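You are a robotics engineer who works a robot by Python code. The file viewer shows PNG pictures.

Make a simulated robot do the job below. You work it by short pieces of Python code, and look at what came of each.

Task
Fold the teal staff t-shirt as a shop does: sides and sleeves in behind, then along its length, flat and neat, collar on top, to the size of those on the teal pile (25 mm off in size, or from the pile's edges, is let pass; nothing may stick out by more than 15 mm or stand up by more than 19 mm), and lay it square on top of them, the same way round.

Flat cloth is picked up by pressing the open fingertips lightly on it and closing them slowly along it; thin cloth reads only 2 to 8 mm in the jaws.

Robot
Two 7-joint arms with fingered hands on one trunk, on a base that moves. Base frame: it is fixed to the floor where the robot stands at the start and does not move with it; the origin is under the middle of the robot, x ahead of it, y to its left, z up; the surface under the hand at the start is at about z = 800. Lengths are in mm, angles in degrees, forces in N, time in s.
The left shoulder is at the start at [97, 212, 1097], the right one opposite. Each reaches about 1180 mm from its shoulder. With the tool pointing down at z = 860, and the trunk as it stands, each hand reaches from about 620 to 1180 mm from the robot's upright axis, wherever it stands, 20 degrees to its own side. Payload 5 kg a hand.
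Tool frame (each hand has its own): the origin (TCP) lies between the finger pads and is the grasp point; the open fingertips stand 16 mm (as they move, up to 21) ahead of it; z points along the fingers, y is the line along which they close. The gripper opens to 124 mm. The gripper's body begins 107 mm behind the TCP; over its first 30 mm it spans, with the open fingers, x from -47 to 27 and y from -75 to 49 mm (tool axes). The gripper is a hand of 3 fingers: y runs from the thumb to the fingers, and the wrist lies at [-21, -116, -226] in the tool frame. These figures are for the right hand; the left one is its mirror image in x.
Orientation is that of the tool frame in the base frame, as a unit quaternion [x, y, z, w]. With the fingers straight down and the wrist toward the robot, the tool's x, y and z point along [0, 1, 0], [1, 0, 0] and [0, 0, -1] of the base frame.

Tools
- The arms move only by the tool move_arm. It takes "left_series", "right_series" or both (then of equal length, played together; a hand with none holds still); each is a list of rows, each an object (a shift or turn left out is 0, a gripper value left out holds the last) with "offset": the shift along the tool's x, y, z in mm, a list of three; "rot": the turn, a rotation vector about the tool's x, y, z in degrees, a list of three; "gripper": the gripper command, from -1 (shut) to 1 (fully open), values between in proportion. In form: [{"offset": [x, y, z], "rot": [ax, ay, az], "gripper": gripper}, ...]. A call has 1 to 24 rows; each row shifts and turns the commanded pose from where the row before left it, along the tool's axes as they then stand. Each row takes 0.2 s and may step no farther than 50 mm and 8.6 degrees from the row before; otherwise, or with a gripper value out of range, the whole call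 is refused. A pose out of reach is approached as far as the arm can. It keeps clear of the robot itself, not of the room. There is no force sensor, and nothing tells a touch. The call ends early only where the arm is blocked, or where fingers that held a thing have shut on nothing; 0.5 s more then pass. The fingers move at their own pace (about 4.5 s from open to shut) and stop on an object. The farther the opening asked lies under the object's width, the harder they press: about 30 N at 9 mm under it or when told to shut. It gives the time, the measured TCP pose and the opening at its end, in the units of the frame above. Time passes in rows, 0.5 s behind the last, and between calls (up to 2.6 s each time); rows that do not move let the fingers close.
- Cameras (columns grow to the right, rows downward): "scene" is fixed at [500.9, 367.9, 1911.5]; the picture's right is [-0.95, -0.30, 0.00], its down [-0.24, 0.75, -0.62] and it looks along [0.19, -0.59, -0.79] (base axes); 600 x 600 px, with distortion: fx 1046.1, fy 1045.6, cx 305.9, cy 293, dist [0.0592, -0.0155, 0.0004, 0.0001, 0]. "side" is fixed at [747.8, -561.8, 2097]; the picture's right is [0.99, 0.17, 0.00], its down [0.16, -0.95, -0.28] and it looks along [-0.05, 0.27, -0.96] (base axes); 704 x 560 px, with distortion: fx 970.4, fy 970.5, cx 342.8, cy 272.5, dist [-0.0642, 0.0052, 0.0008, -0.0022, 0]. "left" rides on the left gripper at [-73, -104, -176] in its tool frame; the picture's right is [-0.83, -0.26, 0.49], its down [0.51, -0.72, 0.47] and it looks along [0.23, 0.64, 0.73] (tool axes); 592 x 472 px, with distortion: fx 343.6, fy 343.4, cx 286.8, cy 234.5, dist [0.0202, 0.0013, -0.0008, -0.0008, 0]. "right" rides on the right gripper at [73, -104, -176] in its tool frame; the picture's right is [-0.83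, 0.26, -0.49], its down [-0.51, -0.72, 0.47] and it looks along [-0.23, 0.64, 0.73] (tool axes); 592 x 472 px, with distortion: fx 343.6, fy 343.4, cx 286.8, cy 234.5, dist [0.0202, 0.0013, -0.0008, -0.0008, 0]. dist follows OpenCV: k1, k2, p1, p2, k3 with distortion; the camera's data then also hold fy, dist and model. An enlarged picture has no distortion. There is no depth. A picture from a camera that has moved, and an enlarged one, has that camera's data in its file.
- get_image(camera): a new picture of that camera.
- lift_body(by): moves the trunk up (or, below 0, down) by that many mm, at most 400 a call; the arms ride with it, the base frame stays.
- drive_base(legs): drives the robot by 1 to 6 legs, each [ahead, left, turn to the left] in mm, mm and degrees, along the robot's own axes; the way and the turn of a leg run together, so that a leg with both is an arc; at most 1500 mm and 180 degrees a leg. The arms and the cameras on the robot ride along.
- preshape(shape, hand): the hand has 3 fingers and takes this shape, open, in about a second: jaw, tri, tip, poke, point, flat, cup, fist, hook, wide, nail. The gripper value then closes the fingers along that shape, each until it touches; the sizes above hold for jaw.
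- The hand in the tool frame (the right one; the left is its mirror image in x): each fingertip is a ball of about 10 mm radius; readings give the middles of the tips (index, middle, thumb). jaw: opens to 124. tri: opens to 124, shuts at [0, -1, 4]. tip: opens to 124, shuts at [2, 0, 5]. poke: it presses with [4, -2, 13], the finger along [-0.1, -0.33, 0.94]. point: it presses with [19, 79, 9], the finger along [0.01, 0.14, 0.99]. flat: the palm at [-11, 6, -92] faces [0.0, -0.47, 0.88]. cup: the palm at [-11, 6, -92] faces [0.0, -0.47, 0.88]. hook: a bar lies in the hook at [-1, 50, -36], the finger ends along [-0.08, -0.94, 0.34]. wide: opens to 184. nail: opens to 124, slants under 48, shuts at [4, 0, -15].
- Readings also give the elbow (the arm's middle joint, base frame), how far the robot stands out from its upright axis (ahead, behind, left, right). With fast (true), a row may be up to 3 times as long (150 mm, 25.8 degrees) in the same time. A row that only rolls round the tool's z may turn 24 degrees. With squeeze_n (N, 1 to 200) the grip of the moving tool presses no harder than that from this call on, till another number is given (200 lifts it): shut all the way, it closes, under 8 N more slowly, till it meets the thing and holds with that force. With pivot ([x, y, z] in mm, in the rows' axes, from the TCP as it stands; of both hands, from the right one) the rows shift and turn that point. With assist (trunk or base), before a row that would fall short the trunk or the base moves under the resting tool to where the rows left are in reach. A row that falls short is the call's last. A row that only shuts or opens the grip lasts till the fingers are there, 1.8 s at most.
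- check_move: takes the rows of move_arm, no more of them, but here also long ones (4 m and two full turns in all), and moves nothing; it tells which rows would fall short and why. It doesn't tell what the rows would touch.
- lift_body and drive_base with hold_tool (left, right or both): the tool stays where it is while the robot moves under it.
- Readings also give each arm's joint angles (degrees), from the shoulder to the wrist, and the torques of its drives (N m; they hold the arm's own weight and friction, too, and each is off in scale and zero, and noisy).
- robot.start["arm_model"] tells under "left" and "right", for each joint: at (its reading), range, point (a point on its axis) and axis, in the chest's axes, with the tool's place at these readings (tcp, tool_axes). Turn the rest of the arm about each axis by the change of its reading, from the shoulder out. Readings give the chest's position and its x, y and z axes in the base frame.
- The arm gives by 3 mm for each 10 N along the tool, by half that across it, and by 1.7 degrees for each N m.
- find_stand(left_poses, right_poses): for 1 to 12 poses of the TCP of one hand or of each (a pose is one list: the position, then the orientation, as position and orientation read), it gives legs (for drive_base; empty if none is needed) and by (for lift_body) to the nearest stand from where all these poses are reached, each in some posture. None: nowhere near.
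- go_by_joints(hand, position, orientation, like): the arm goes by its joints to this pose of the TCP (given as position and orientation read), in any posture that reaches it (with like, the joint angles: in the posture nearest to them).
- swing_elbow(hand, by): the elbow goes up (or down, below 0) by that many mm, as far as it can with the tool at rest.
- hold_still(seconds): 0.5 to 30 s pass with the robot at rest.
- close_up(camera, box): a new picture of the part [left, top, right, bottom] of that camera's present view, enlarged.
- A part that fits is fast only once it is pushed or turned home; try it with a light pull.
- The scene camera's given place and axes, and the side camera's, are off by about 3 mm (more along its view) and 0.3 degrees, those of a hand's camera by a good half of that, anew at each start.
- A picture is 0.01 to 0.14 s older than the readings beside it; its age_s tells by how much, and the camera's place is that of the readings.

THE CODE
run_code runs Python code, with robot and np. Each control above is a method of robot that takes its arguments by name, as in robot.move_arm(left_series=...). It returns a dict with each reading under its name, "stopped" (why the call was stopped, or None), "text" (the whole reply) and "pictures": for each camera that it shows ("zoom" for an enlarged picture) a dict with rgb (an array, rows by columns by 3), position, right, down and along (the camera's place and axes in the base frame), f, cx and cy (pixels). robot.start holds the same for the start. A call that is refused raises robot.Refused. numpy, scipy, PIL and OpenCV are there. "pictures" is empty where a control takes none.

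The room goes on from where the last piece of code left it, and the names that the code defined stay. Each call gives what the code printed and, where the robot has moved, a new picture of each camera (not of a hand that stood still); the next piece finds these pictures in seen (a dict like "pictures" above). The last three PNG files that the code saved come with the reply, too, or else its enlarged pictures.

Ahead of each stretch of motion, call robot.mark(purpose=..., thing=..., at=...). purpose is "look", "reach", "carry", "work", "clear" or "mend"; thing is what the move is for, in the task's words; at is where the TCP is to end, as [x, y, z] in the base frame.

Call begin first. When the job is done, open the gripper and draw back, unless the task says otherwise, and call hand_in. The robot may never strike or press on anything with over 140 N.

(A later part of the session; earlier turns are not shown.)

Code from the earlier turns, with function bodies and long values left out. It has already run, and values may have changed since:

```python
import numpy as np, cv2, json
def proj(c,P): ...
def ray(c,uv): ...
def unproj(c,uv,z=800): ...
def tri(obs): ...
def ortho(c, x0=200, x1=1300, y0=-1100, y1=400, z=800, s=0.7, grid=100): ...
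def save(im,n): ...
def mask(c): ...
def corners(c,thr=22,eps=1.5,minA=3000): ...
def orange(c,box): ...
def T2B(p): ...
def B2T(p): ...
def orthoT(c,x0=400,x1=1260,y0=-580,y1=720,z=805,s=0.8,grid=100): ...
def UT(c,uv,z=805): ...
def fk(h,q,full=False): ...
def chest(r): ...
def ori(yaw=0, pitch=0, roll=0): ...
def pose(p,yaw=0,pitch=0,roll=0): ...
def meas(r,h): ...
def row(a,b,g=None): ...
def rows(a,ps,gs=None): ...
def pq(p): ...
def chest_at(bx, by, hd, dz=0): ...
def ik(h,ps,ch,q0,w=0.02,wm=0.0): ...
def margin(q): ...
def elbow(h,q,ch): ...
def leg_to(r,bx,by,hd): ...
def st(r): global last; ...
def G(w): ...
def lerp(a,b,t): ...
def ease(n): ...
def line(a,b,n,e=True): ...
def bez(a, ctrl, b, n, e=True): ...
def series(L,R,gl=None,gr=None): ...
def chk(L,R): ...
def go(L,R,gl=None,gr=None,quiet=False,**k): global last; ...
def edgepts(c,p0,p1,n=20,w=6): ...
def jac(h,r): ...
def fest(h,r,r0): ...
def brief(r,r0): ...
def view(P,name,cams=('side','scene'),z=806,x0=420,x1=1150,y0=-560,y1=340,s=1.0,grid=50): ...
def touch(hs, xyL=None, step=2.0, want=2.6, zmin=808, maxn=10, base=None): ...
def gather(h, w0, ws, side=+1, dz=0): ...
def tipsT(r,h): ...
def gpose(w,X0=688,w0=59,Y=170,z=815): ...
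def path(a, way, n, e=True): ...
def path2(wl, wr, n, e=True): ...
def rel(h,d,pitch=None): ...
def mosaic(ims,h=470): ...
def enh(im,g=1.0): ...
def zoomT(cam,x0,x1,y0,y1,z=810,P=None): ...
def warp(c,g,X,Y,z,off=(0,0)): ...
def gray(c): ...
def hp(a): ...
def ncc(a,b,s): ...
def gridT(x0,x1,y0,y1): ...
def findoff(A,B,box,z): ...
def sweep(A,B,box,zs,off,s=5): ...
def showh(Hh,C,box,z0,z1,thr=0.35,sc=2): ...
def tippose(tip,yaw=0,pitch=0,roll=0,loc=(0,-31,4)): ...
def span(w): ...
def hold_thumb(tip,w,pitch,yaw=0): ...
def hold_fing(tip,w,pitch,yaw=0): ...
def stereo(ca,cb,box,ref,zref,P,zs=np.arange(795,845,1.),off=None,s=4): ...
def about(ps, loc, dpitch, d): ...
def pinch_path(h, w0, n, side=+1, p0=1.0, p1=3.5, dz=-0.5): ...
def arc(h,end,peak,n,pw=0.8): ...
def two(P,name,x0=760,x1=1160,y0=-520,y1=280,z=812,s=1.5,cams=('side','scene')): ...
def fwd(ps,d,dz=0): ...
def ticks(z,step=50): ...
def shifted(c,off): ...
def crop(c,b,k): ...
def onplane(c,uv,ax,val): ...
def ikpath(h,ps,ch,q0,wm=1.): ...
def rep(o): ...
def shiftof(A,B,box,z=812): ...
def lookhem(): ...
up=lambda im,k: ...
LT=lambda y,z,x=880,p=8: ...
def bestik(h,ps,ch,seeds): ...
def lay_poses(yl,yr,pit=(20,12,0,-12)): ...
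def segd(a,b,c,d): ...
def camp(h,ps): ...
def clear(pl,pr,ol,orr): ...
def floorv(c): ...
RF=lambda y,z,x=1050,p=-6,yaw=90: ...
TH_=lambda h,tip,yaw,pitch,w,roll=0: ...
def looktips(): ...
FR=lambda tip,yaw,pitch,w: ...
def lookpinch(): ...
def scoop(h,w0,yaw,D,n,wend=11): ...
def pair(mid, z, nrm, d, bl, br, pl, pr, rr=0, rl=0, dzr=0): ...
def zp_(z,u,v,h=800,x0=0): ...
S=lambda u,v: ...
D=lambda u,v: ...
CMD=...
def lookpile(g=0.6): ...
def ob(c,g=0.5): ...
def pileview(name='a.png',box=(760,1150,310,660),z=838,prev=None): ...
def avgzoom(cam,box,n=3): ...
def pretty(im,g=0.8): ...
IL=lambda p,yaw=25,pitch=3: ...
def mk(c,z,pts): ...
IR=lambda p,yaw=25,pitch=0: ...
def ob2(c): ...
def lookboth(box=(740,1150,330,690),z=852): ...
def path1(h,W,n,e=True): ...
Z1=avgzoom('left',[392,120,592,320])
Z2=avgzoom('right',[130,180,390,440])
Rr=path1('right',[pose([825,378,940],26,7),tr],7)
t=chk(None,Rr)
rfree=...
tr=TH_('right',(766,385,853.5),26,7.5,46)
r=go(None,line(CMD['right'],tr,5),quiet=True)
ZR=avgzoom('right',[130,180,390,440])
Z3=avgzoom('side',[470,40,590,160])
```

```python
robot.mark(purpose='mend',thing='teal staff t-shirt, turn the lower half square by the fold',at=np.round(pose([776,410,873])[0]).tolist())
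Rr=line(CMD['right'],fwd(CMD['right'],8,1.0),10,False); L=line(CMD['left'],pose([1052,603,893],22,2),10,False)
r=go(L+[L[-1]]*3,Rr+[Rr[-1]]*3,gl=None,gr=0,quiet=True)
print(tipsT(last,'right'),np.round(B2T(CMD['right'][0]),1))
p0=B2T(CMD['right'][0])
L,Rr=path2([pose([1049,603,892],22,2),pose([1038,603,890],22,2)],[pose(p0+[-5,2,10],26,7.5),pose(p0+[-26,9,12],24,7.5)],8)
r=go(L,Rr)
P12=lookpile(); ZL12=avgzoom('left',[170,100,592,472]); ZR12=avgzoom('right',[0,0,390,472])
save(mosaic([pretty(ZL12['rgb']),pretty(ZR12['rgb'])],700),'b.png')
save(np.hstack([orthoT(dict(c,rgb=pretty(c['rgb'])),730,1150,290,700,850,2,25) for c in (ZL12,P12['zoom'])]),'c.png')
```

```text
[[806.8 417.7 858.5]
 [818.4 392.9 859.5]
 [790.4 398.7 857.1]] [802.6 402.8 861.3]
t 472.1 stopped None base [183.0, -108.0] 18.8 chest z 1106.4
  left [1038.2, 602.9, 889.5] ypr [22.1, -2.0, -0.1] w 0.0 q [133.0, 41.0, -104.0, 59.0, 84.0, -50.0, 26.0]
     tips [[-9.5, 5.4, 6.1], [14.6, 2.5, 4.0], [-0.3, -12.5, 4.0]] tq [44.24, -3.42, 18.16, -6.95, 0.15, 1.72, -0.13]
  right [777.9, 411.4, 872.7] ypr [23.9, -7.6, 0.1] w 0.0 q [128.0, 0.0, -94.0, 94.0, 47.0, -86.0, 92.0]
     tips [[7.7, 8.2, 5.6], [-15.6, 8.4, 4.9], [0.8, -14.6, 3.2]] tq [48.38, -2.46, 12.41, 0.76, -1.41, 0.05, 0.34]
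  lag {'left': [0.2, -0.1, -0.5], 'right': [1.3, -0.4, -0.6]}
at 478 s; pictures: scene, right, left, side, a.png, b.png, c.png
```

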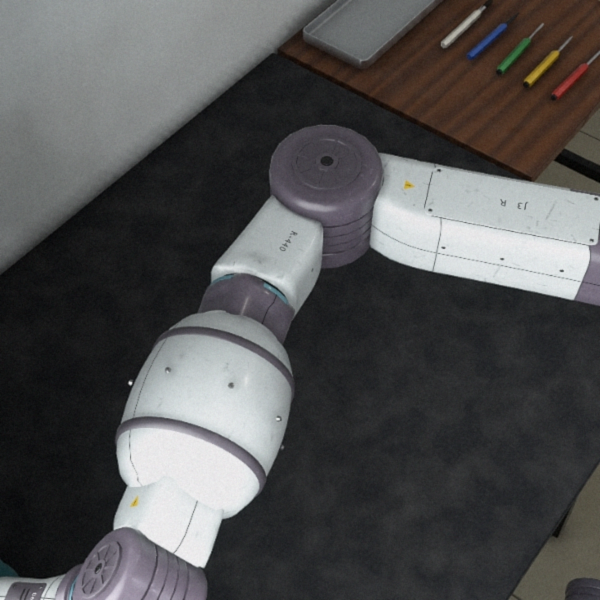

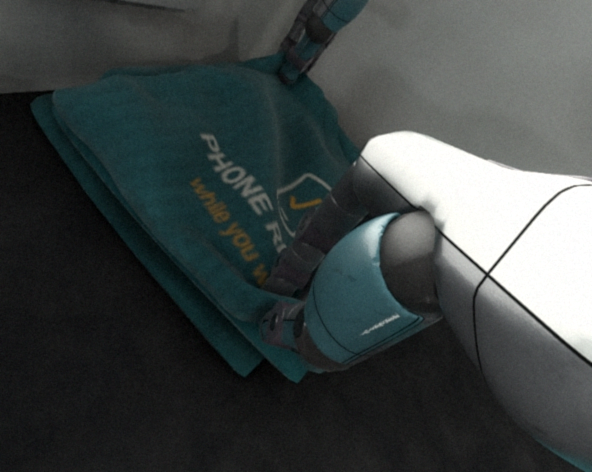

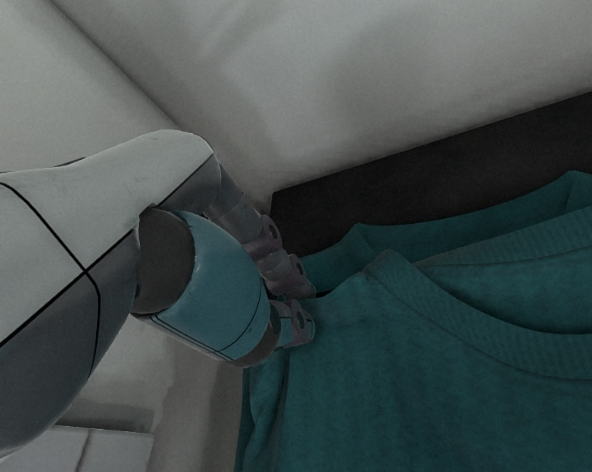

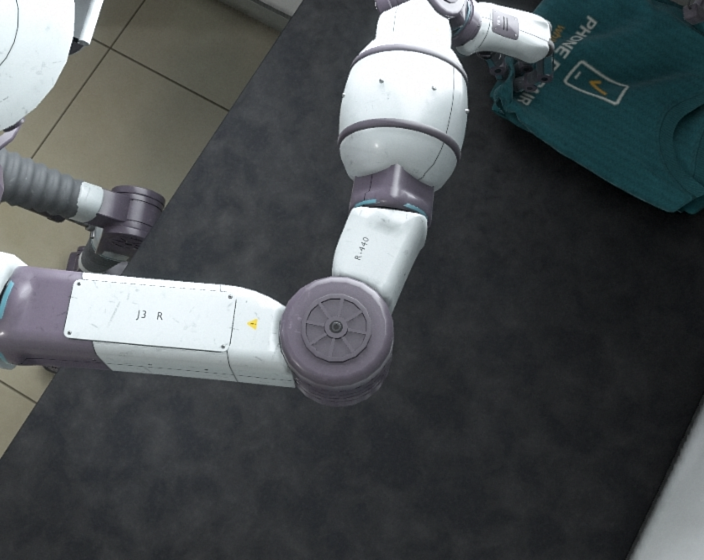

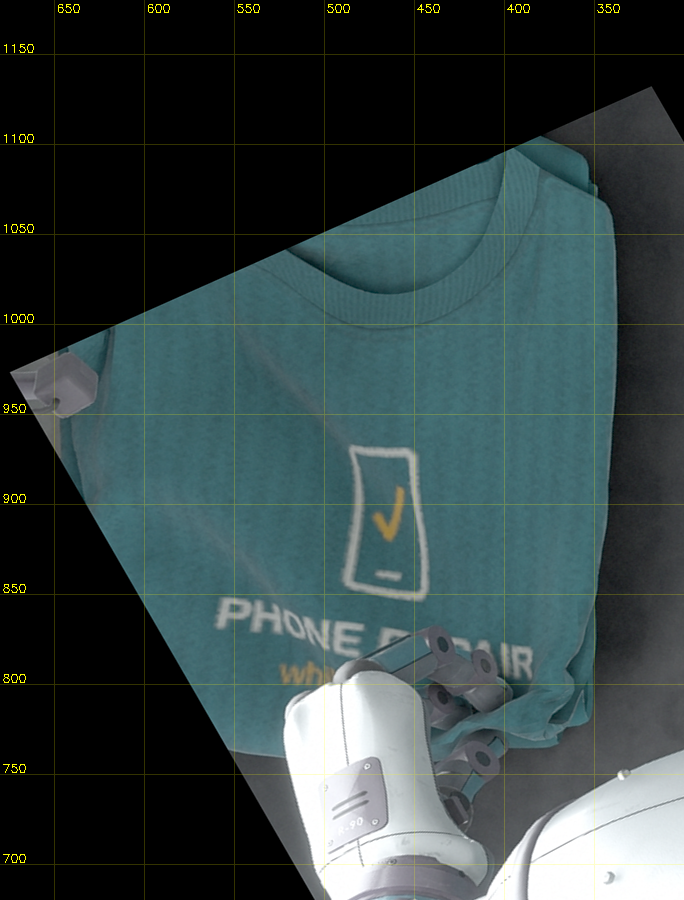

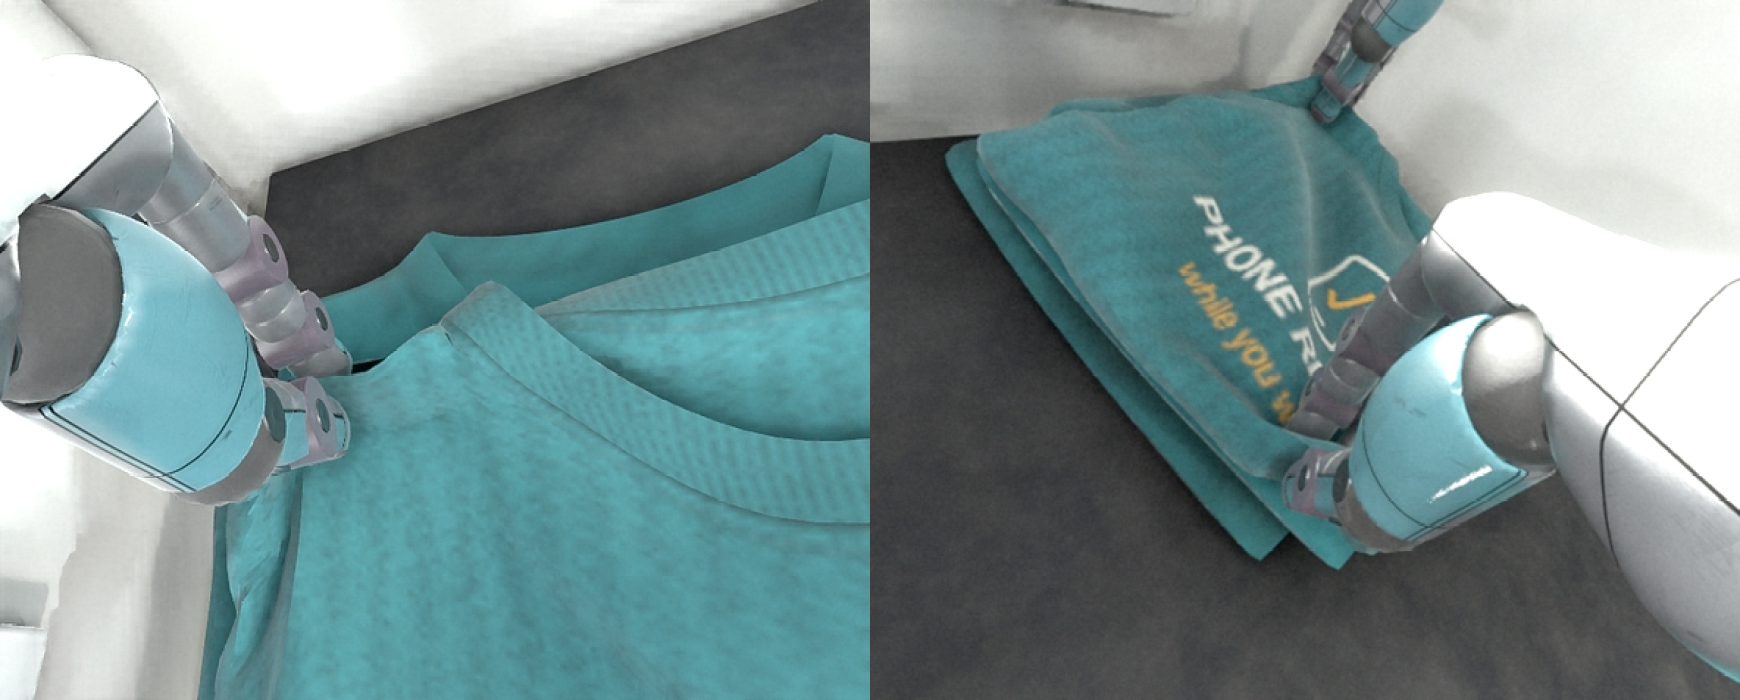

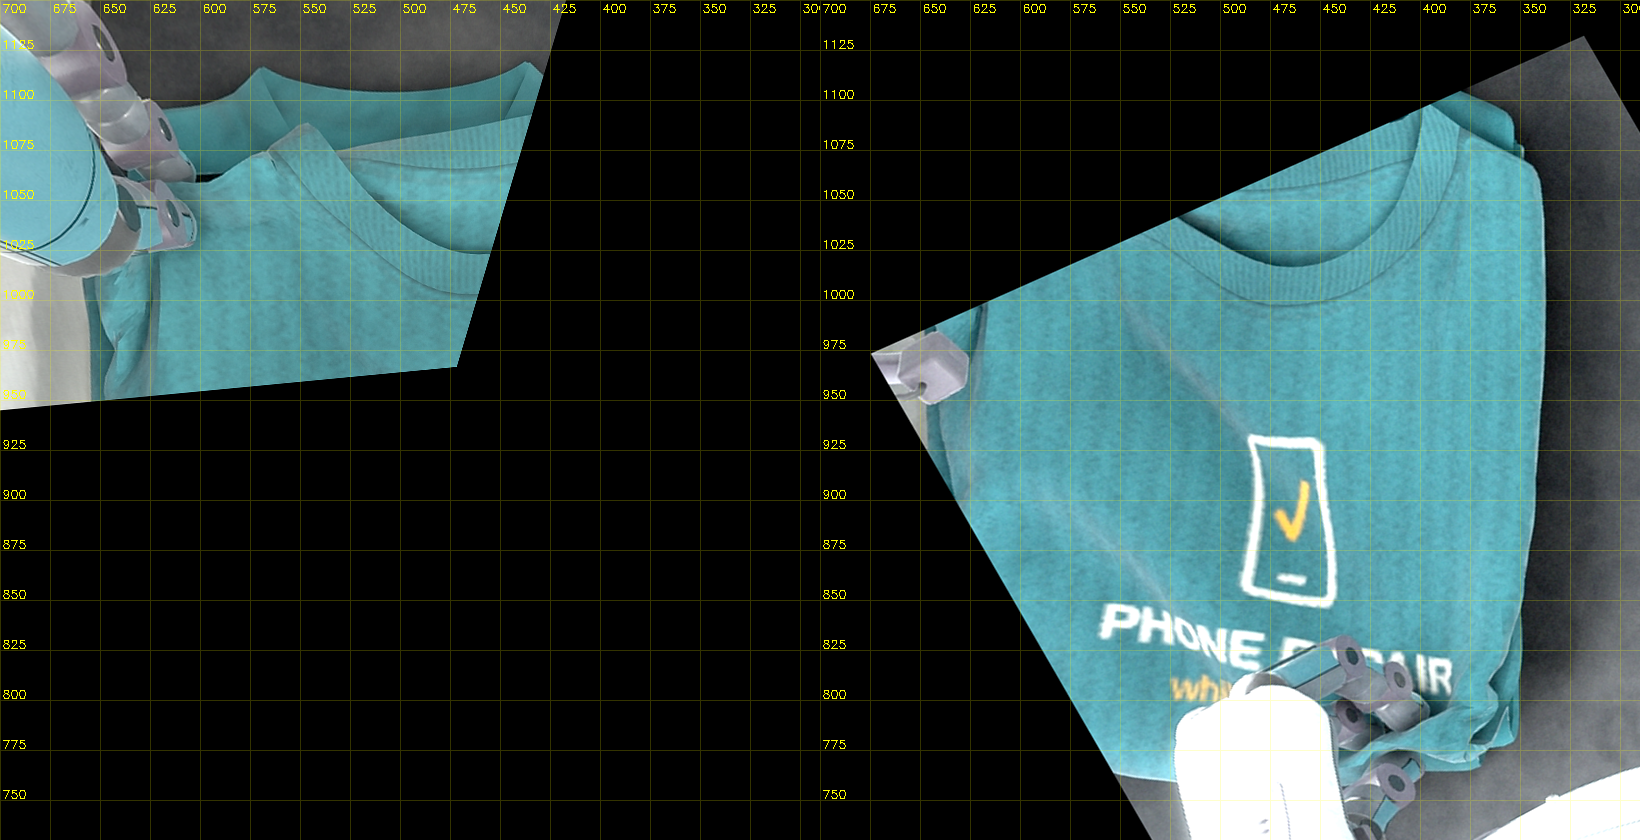

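```python
L,Rr=path2([pose([1026,601,889],22,2)],[pose(p0+[-44,7,13],25,7.5)],5)
r=go(L,Rr)
P13=lookpile(); ZL13=avgzoom('left',[170,100,592,472]); ZR13=avgzoom('right',[0,0,390,472])
save(mosaic([pretty(ZL13['rgb']),pretty(ZR13['rgb'])],700),'b.png')
save(np.hstack([orthoT(dict(c,rgb=pretty(c['rgb'])),730,1150,290,700,850,2,25) for c in (ZL13,P13['zoom'])]),'c.png')
```

```text
t 482.4 stopped None base [183.0, -108.0] 18.8 chest z 1106.4
  left [1025.9, 600.1, 888.9] ypr [22.1, -2.0, -0.3] w 0.0 q [134.0, 43.0, -104.0, 62.0, 82.0, -50.0, 28.0]
     tips [[-9.5, 5.4, 6.1], [14.6, 2.5, 4.0], [-0.3, -12.5, 4.0]] tq [43.51, -0.89, 18.82, -6.73, 0.19, 1.6, -0.45]
  right [759.7, 409.7, 873.0] ypr [24.9, -7.3, -0.1] w 0.0 q [128.0, -0.0, -93.0, 96.0, 47.0, -87.0, 92.0]
     tips [[8.2, 9.0, 5.1], [-15.6, 8.4, 4.9], [0.8, -14.6, 3.2]] tq [48.18, -1.4, 11.87, 0.47, -1.45, 0.03, 0.27]
  lag {'left': [-0.1, -0.9, -0.1], 'right': [1.2, -0.1, -1.3]}
at 485 s; pictures: scene, right, left, side, a.png, b.png, c.png
```

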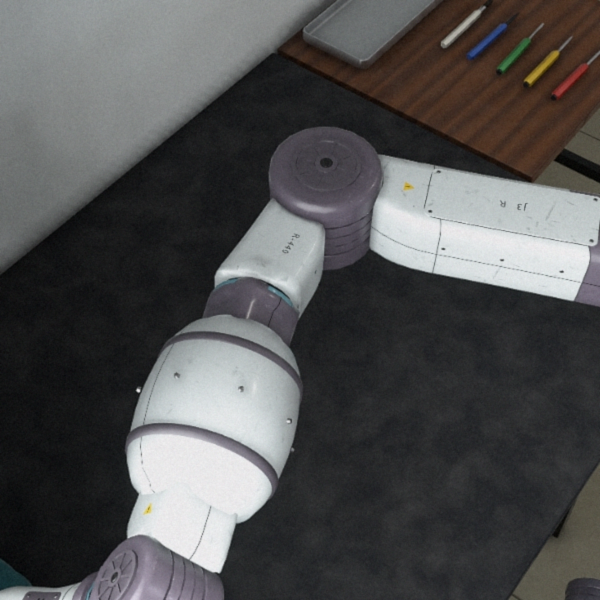

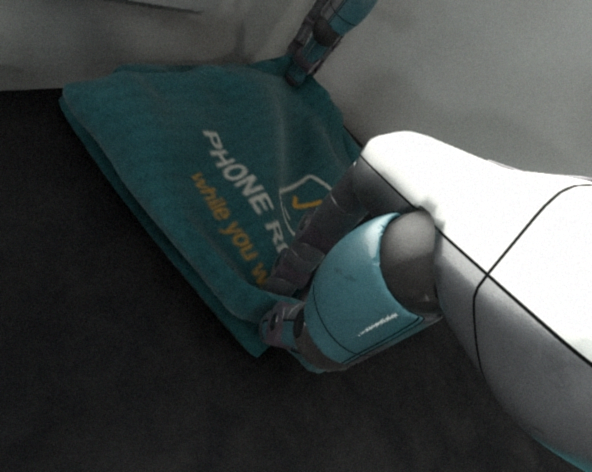

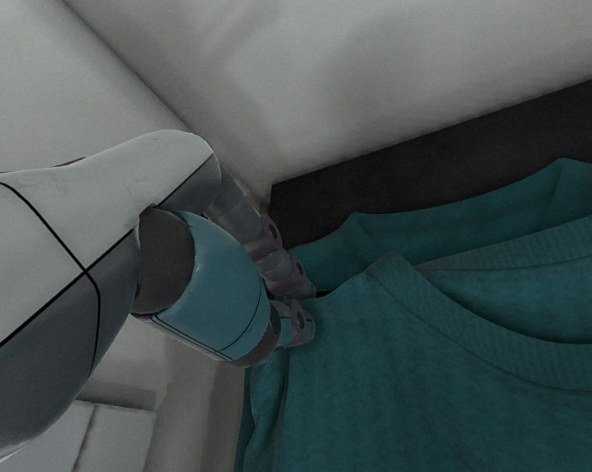

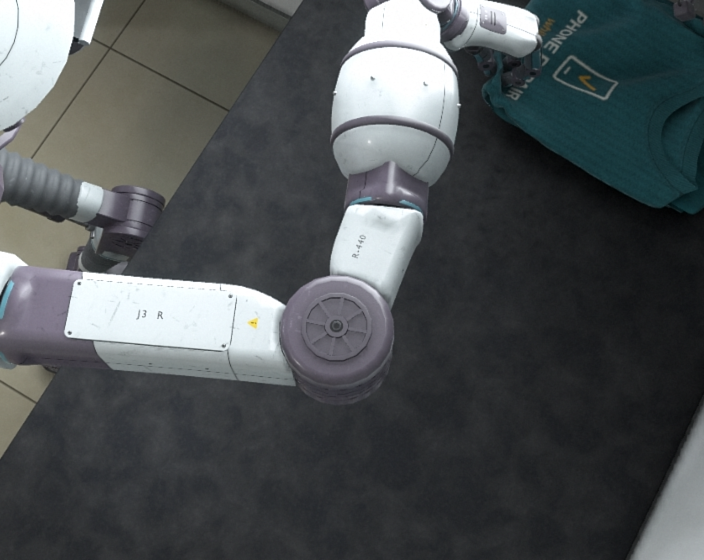

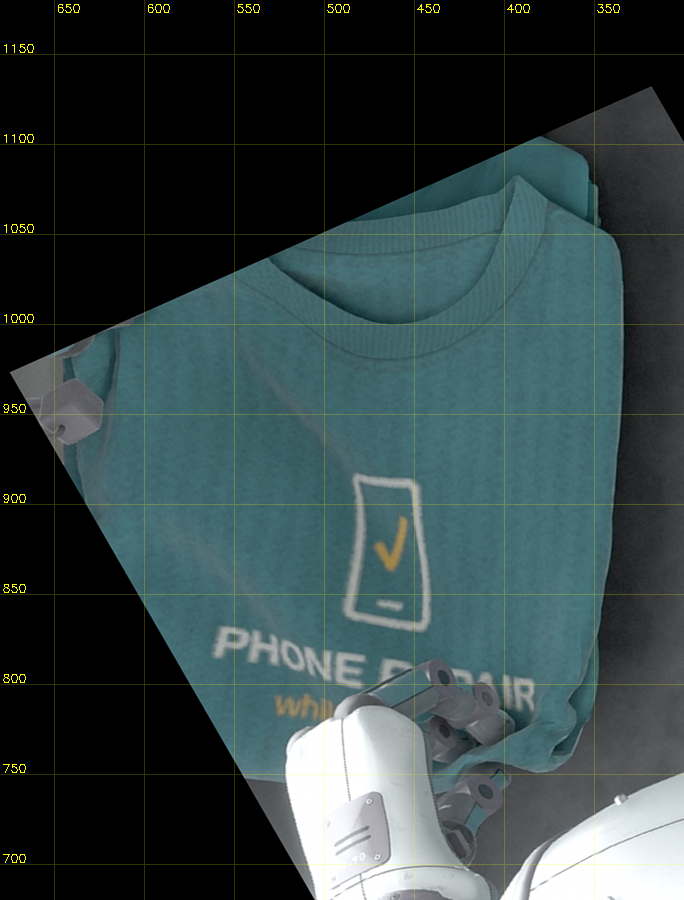

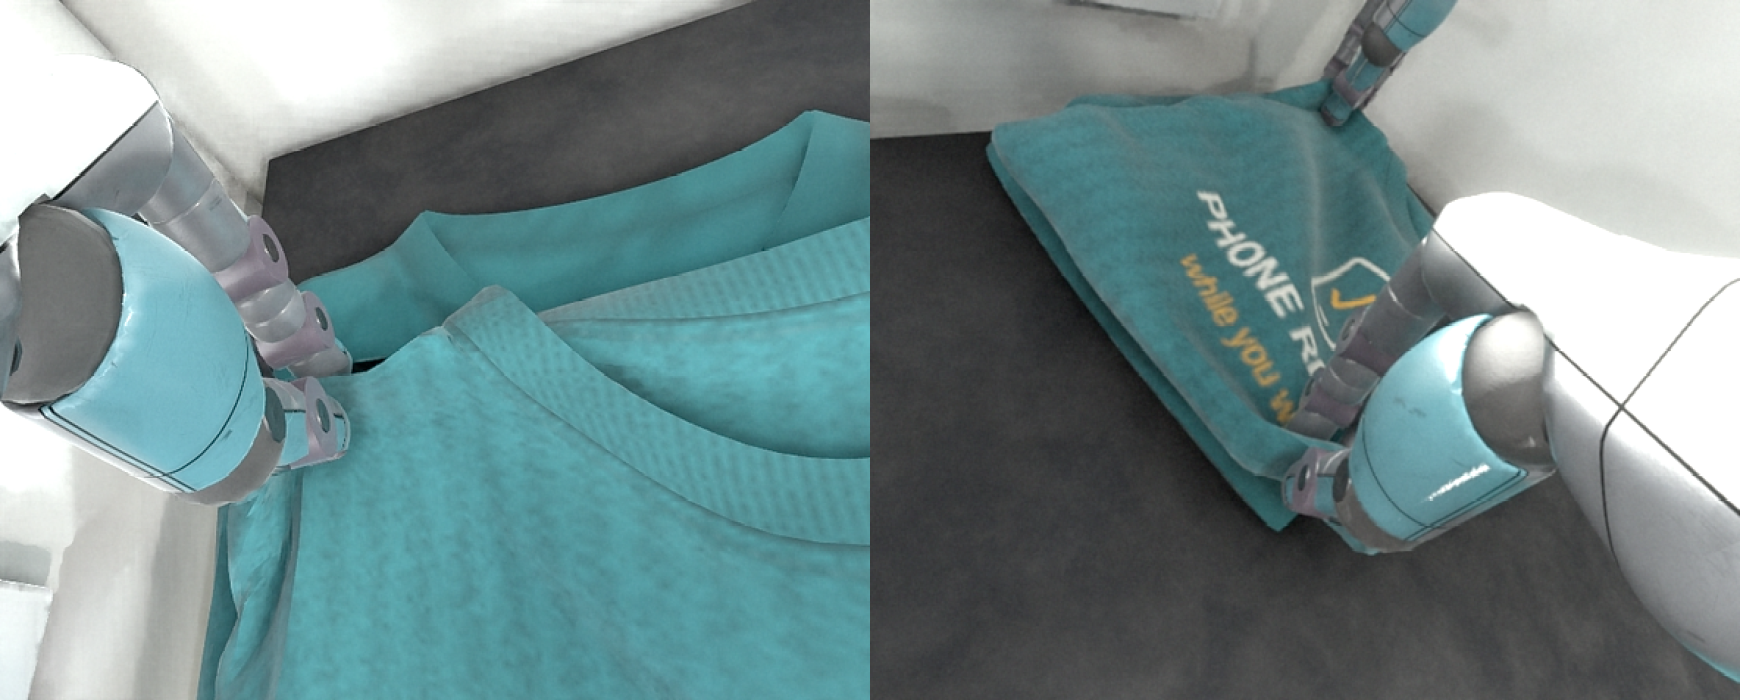

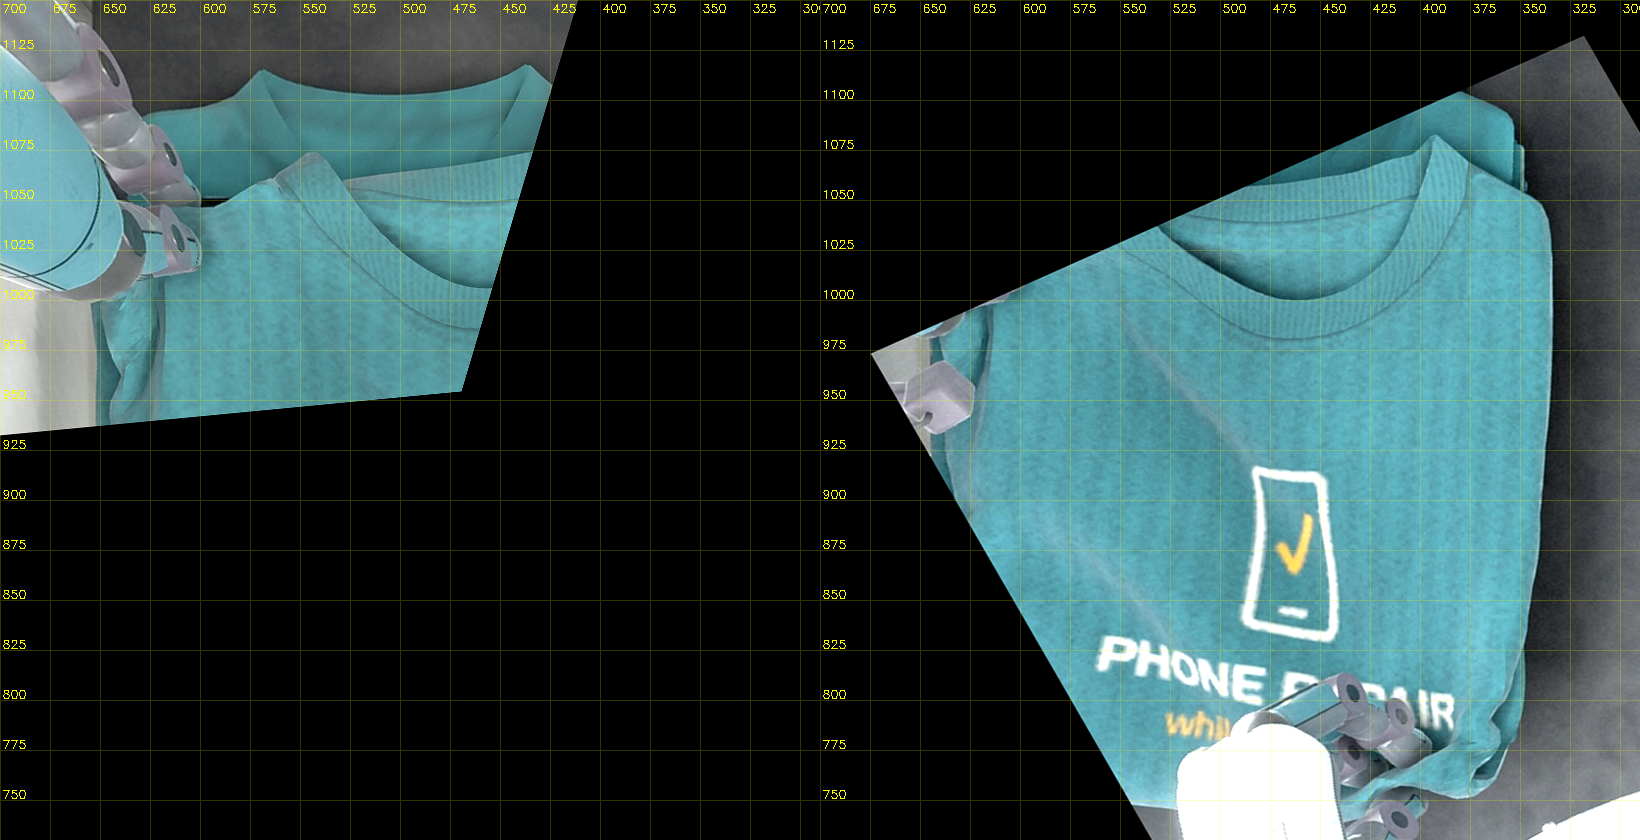

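```python
tl=pose([1010,604,871],22,-8)
robot.mark(purpose='mend',thing='teal staff t-shirt, slide the lower half\'s far corner in',at=np.round(pose([1022,587,865])[0]).tolist())
rfree=last
r=go(path1('left',[pose([1014,603,884],22,-3),tl],5),None,quiet=True)
print(round(meas(r,'left')[0][2]-CMD['left'][0][2],1))
touch(['left'],step=2.5,want=2.4,zmin=858,base={'left':0.2},maxn=6)
print(tipsT(last,'left'),np.round(fest('left',last,rfree),1))
pl0=B2T(CMD['left'][0])
ZA=avgzoom('left',[170,100,592,472])
r=go(line(CMD['left'],pose(pl0+[12,-17,0],22,-8),6),None)
print(np.round(fest('left',last,rfree),1))
P14=lookpile(); ZL14=avgzoom('left',[170,100,592,472]); ZR14=avgzoom('right',[0,0,390,472])
save(mosaic([pretty(ZL14['rgb']),pretty(ZR14['rgb'])],700),'b.png')
save(np.hstack([orthoT(dict(c,rgb=pretty(c['rgb'])),900,1140,470,690,848,3.5,25) for c in (ZA,ZL14)]),'c.png')
```

```text
0.3
{'left': (np.float64(868.5), np.float64(868.8), np.float64(2.0))}
{'left': (np.float64(866.0), np.float64(866.8), np.float64(1.6))}
{'left': (np.float64(863.5), np.float64(865.7), np.float64(3.0))}
[[1018.   595.9  858.9]
 [1006.6  617.3  861.4]
 [ 999.1  597.5  862.7]] [ 1.7 -0.5  3. ]
t 490.2 stopped None base [183.0, -108.0] 18.8 chest z 1107.1
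  left [1021.5, 587.6, 864.7] ypr [22.1, 8.1, -0.0] w 0.0 q [132.0, 38.0, -103.0, 53.0, 90.0, -58.0, 20.0]
     tips [[-9.5, 5.4, 6.1], [14.6, 2.5, 4.0], [-0.1, -12.9, 4.1]] tq [44.08, -3.72, 16.63, -4.38, 0.61, 1.48, -0.39]
  right [759.6, 409.6, 873.3] ypr [24.9, -7.3, -0.1] w 0.0 q [128.0, -0.0, -93.0, 95.0, 47.0, -87.0, 92.0]
     tips [[8.2, 9.0, 5.1], [-15.6, 8.4, 4.9], [0.8, -14.6, 3.2]] tq [48.24, -0.62, 12.62, 0.46, -1.85, 0.05, 0.38]
  lag {'left': [-0.5, 0.6, 1.2], 'right': [1.0, -0.3, -1.0]}
[0.3 2.9 0.5]
at 490 s; pictures: scene, left, side, a.png, b.png, c.png
```

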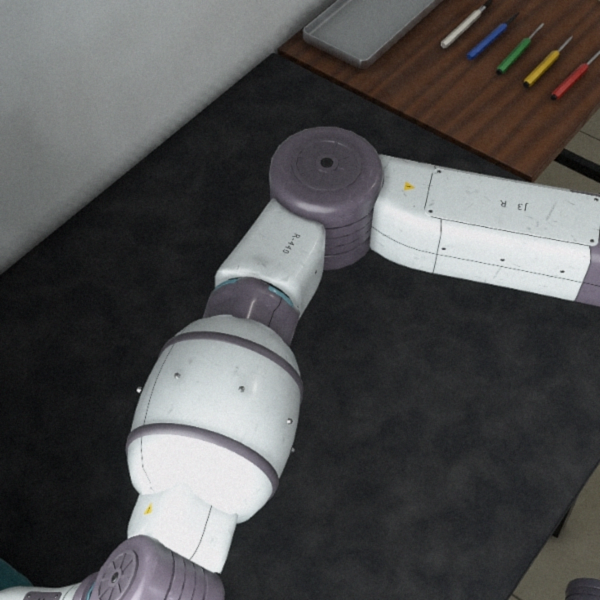

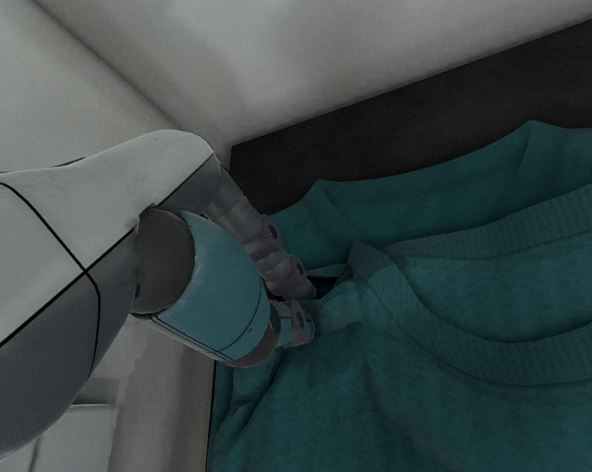

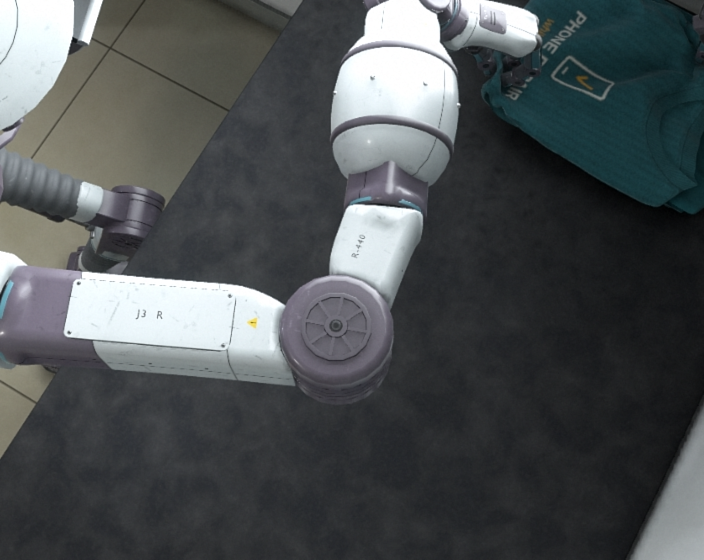

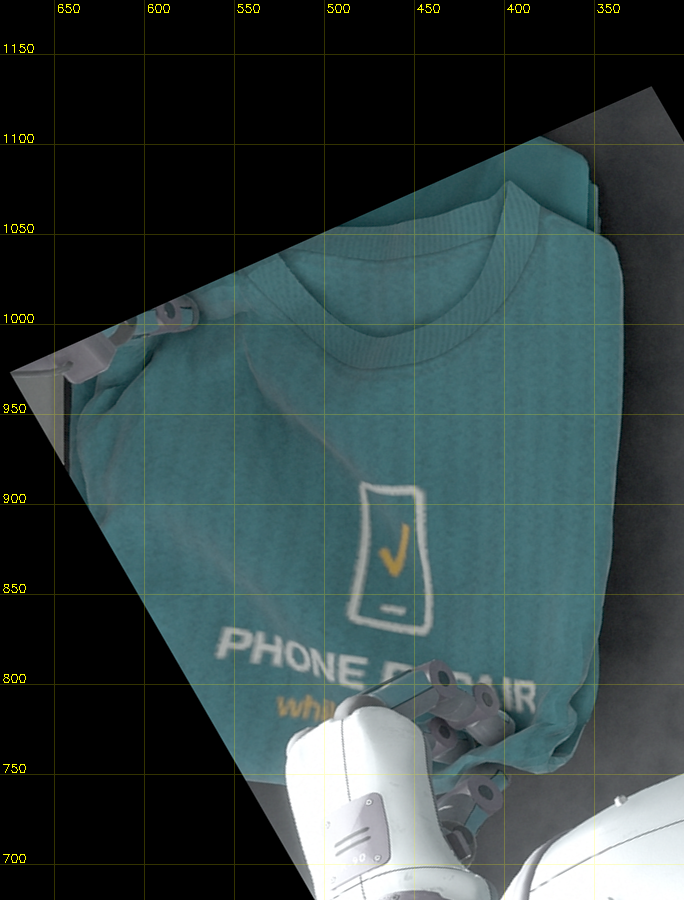

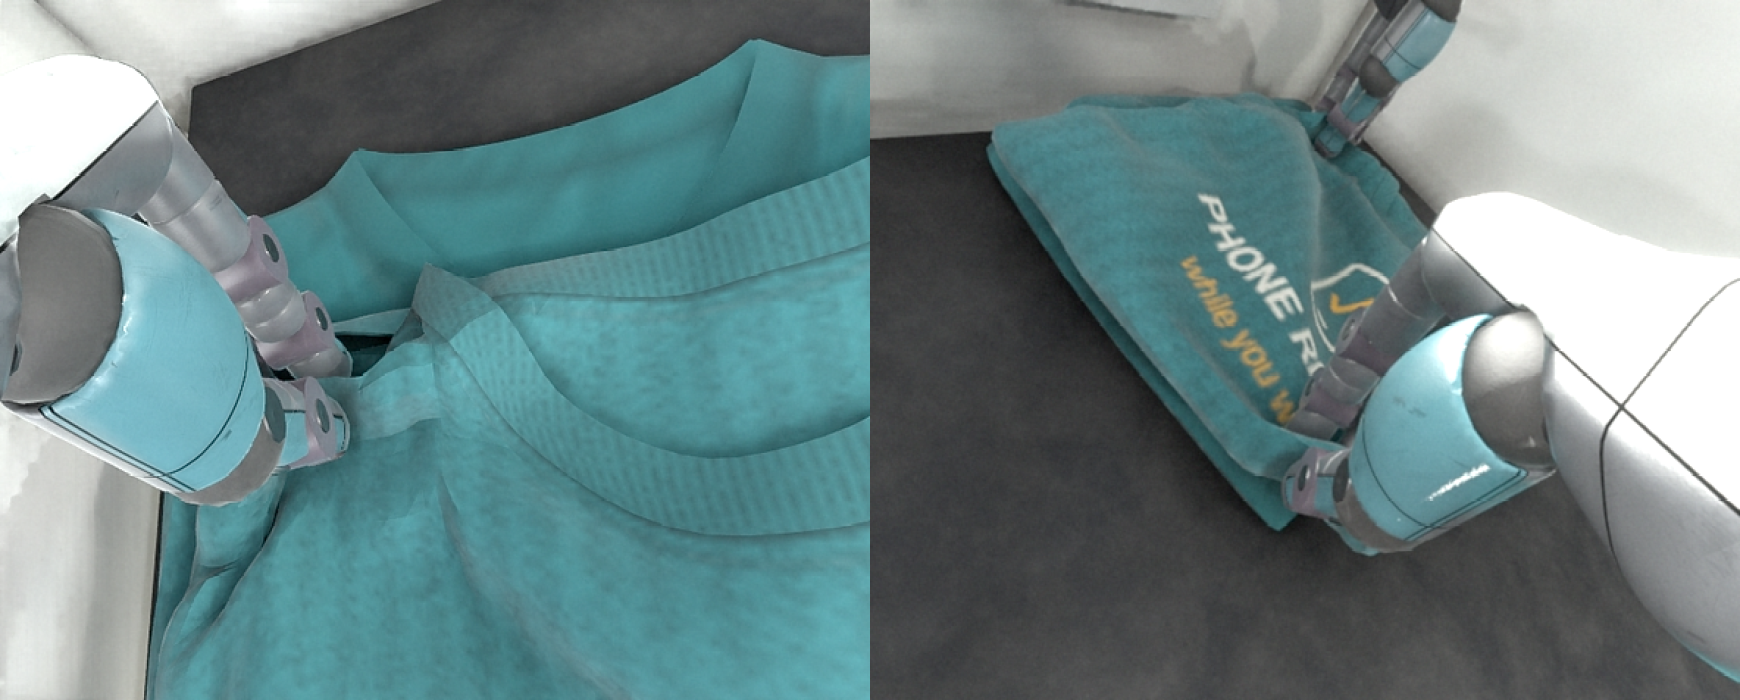

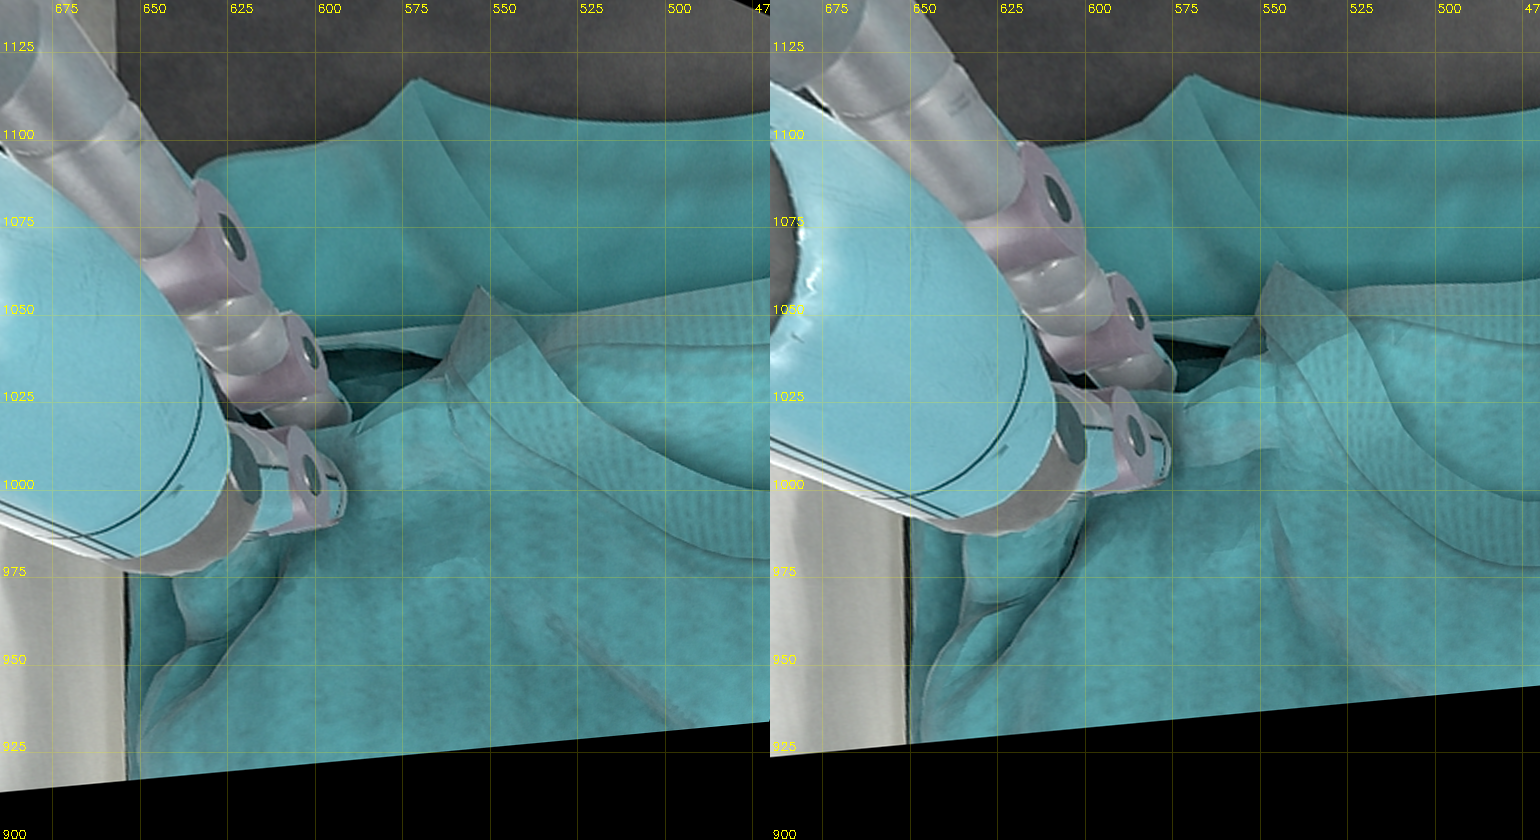

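```python
tr=TH_('right',(1034,387,895),30,-7,44)
robot.mark(purpose='reach',thing='teal staff t-shirt, right collar tip',at=np.round(tr[0]).tolist())
r0=pose(B2T(CMD['right'][0])+[2,1,-2],25,7.5)
r=go(None,[r0,r0],gr=[0,44],quiet=True)
Rr=path1('right',[pose([762,411,918],25,7),pose([870,385,955],28,3),pose([1020,392,935],30,-4),tr],15)
t=chk(None,Rr)
if 'every row' in t:
    r=go(None,Rr); rfree=r
    P15=lookpile(); ZL15=avgzoom('left',[170,100,592,472]); ZR15=avgzoom('right',[60,100,400,440])
    save(mosaic([pretty(ZL15['rgb']),pretty(ZR15['rgb'])],700),'b.png')
    save(np.hstack([orthoT(dict(c,rgb=pretty(c['rgb'])),950,1140,320,560,854,3.5,25) for c in (ZL15,ZR15)]),'c.png')
    print([np.round(B2T(np.array(P15[c]['position']))) for c in ('left','right')])
```

```text
every row is in reach
right fingertips at the last pose, as now bent (base frame): [[1166.0, 24.0, 885.0], [1170.0, 0.0, 885.0], [1104.0, 5.0, 894.0]]
t 495.6 stopped None base [183.0, -108.0] 18.8 chest z 1107.0
  left [1021.5, 587.0, 864.6] ypr [22.1, 8.1, -0.0] w 0.0 q [132.0, 38.0, -103.0, 53.0, 90.0, -58.0, 20.0]
     tips [[-9.5, 5.4, 6.1], [14.6, 2.5, 4.0], [-0.1, -12.9, 4.1]] tq [41.57, -3.88, 16.07, -5.54, 0.51, 1.68, -0.39]
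  right [1063.3, 402.9, 893.4] ypr [30.2, 7.1, 0.0] w 45.3 q [126.0, -8.0, -83.0, 36.0, 68.0, -69.0, 34.0]
     tips [[8.1, 32.6, 5.1], [-15.9, 31.7, 3.9], [0.9, -33.1, 3.0]] tq [61.2, 0.14, 7.0, 2.15, -0.81, 0.86, 0.38]
  lag {'left': [-0.5, 0.0, 1.1], 'right': [0.9, -0.4, -1.6]}
[array([ 976.,  490., 1054.]), array([ 956.,  424., 1082.])]
at 496 s; pictures: scene, right, side, a.png, b.png, c.png
```

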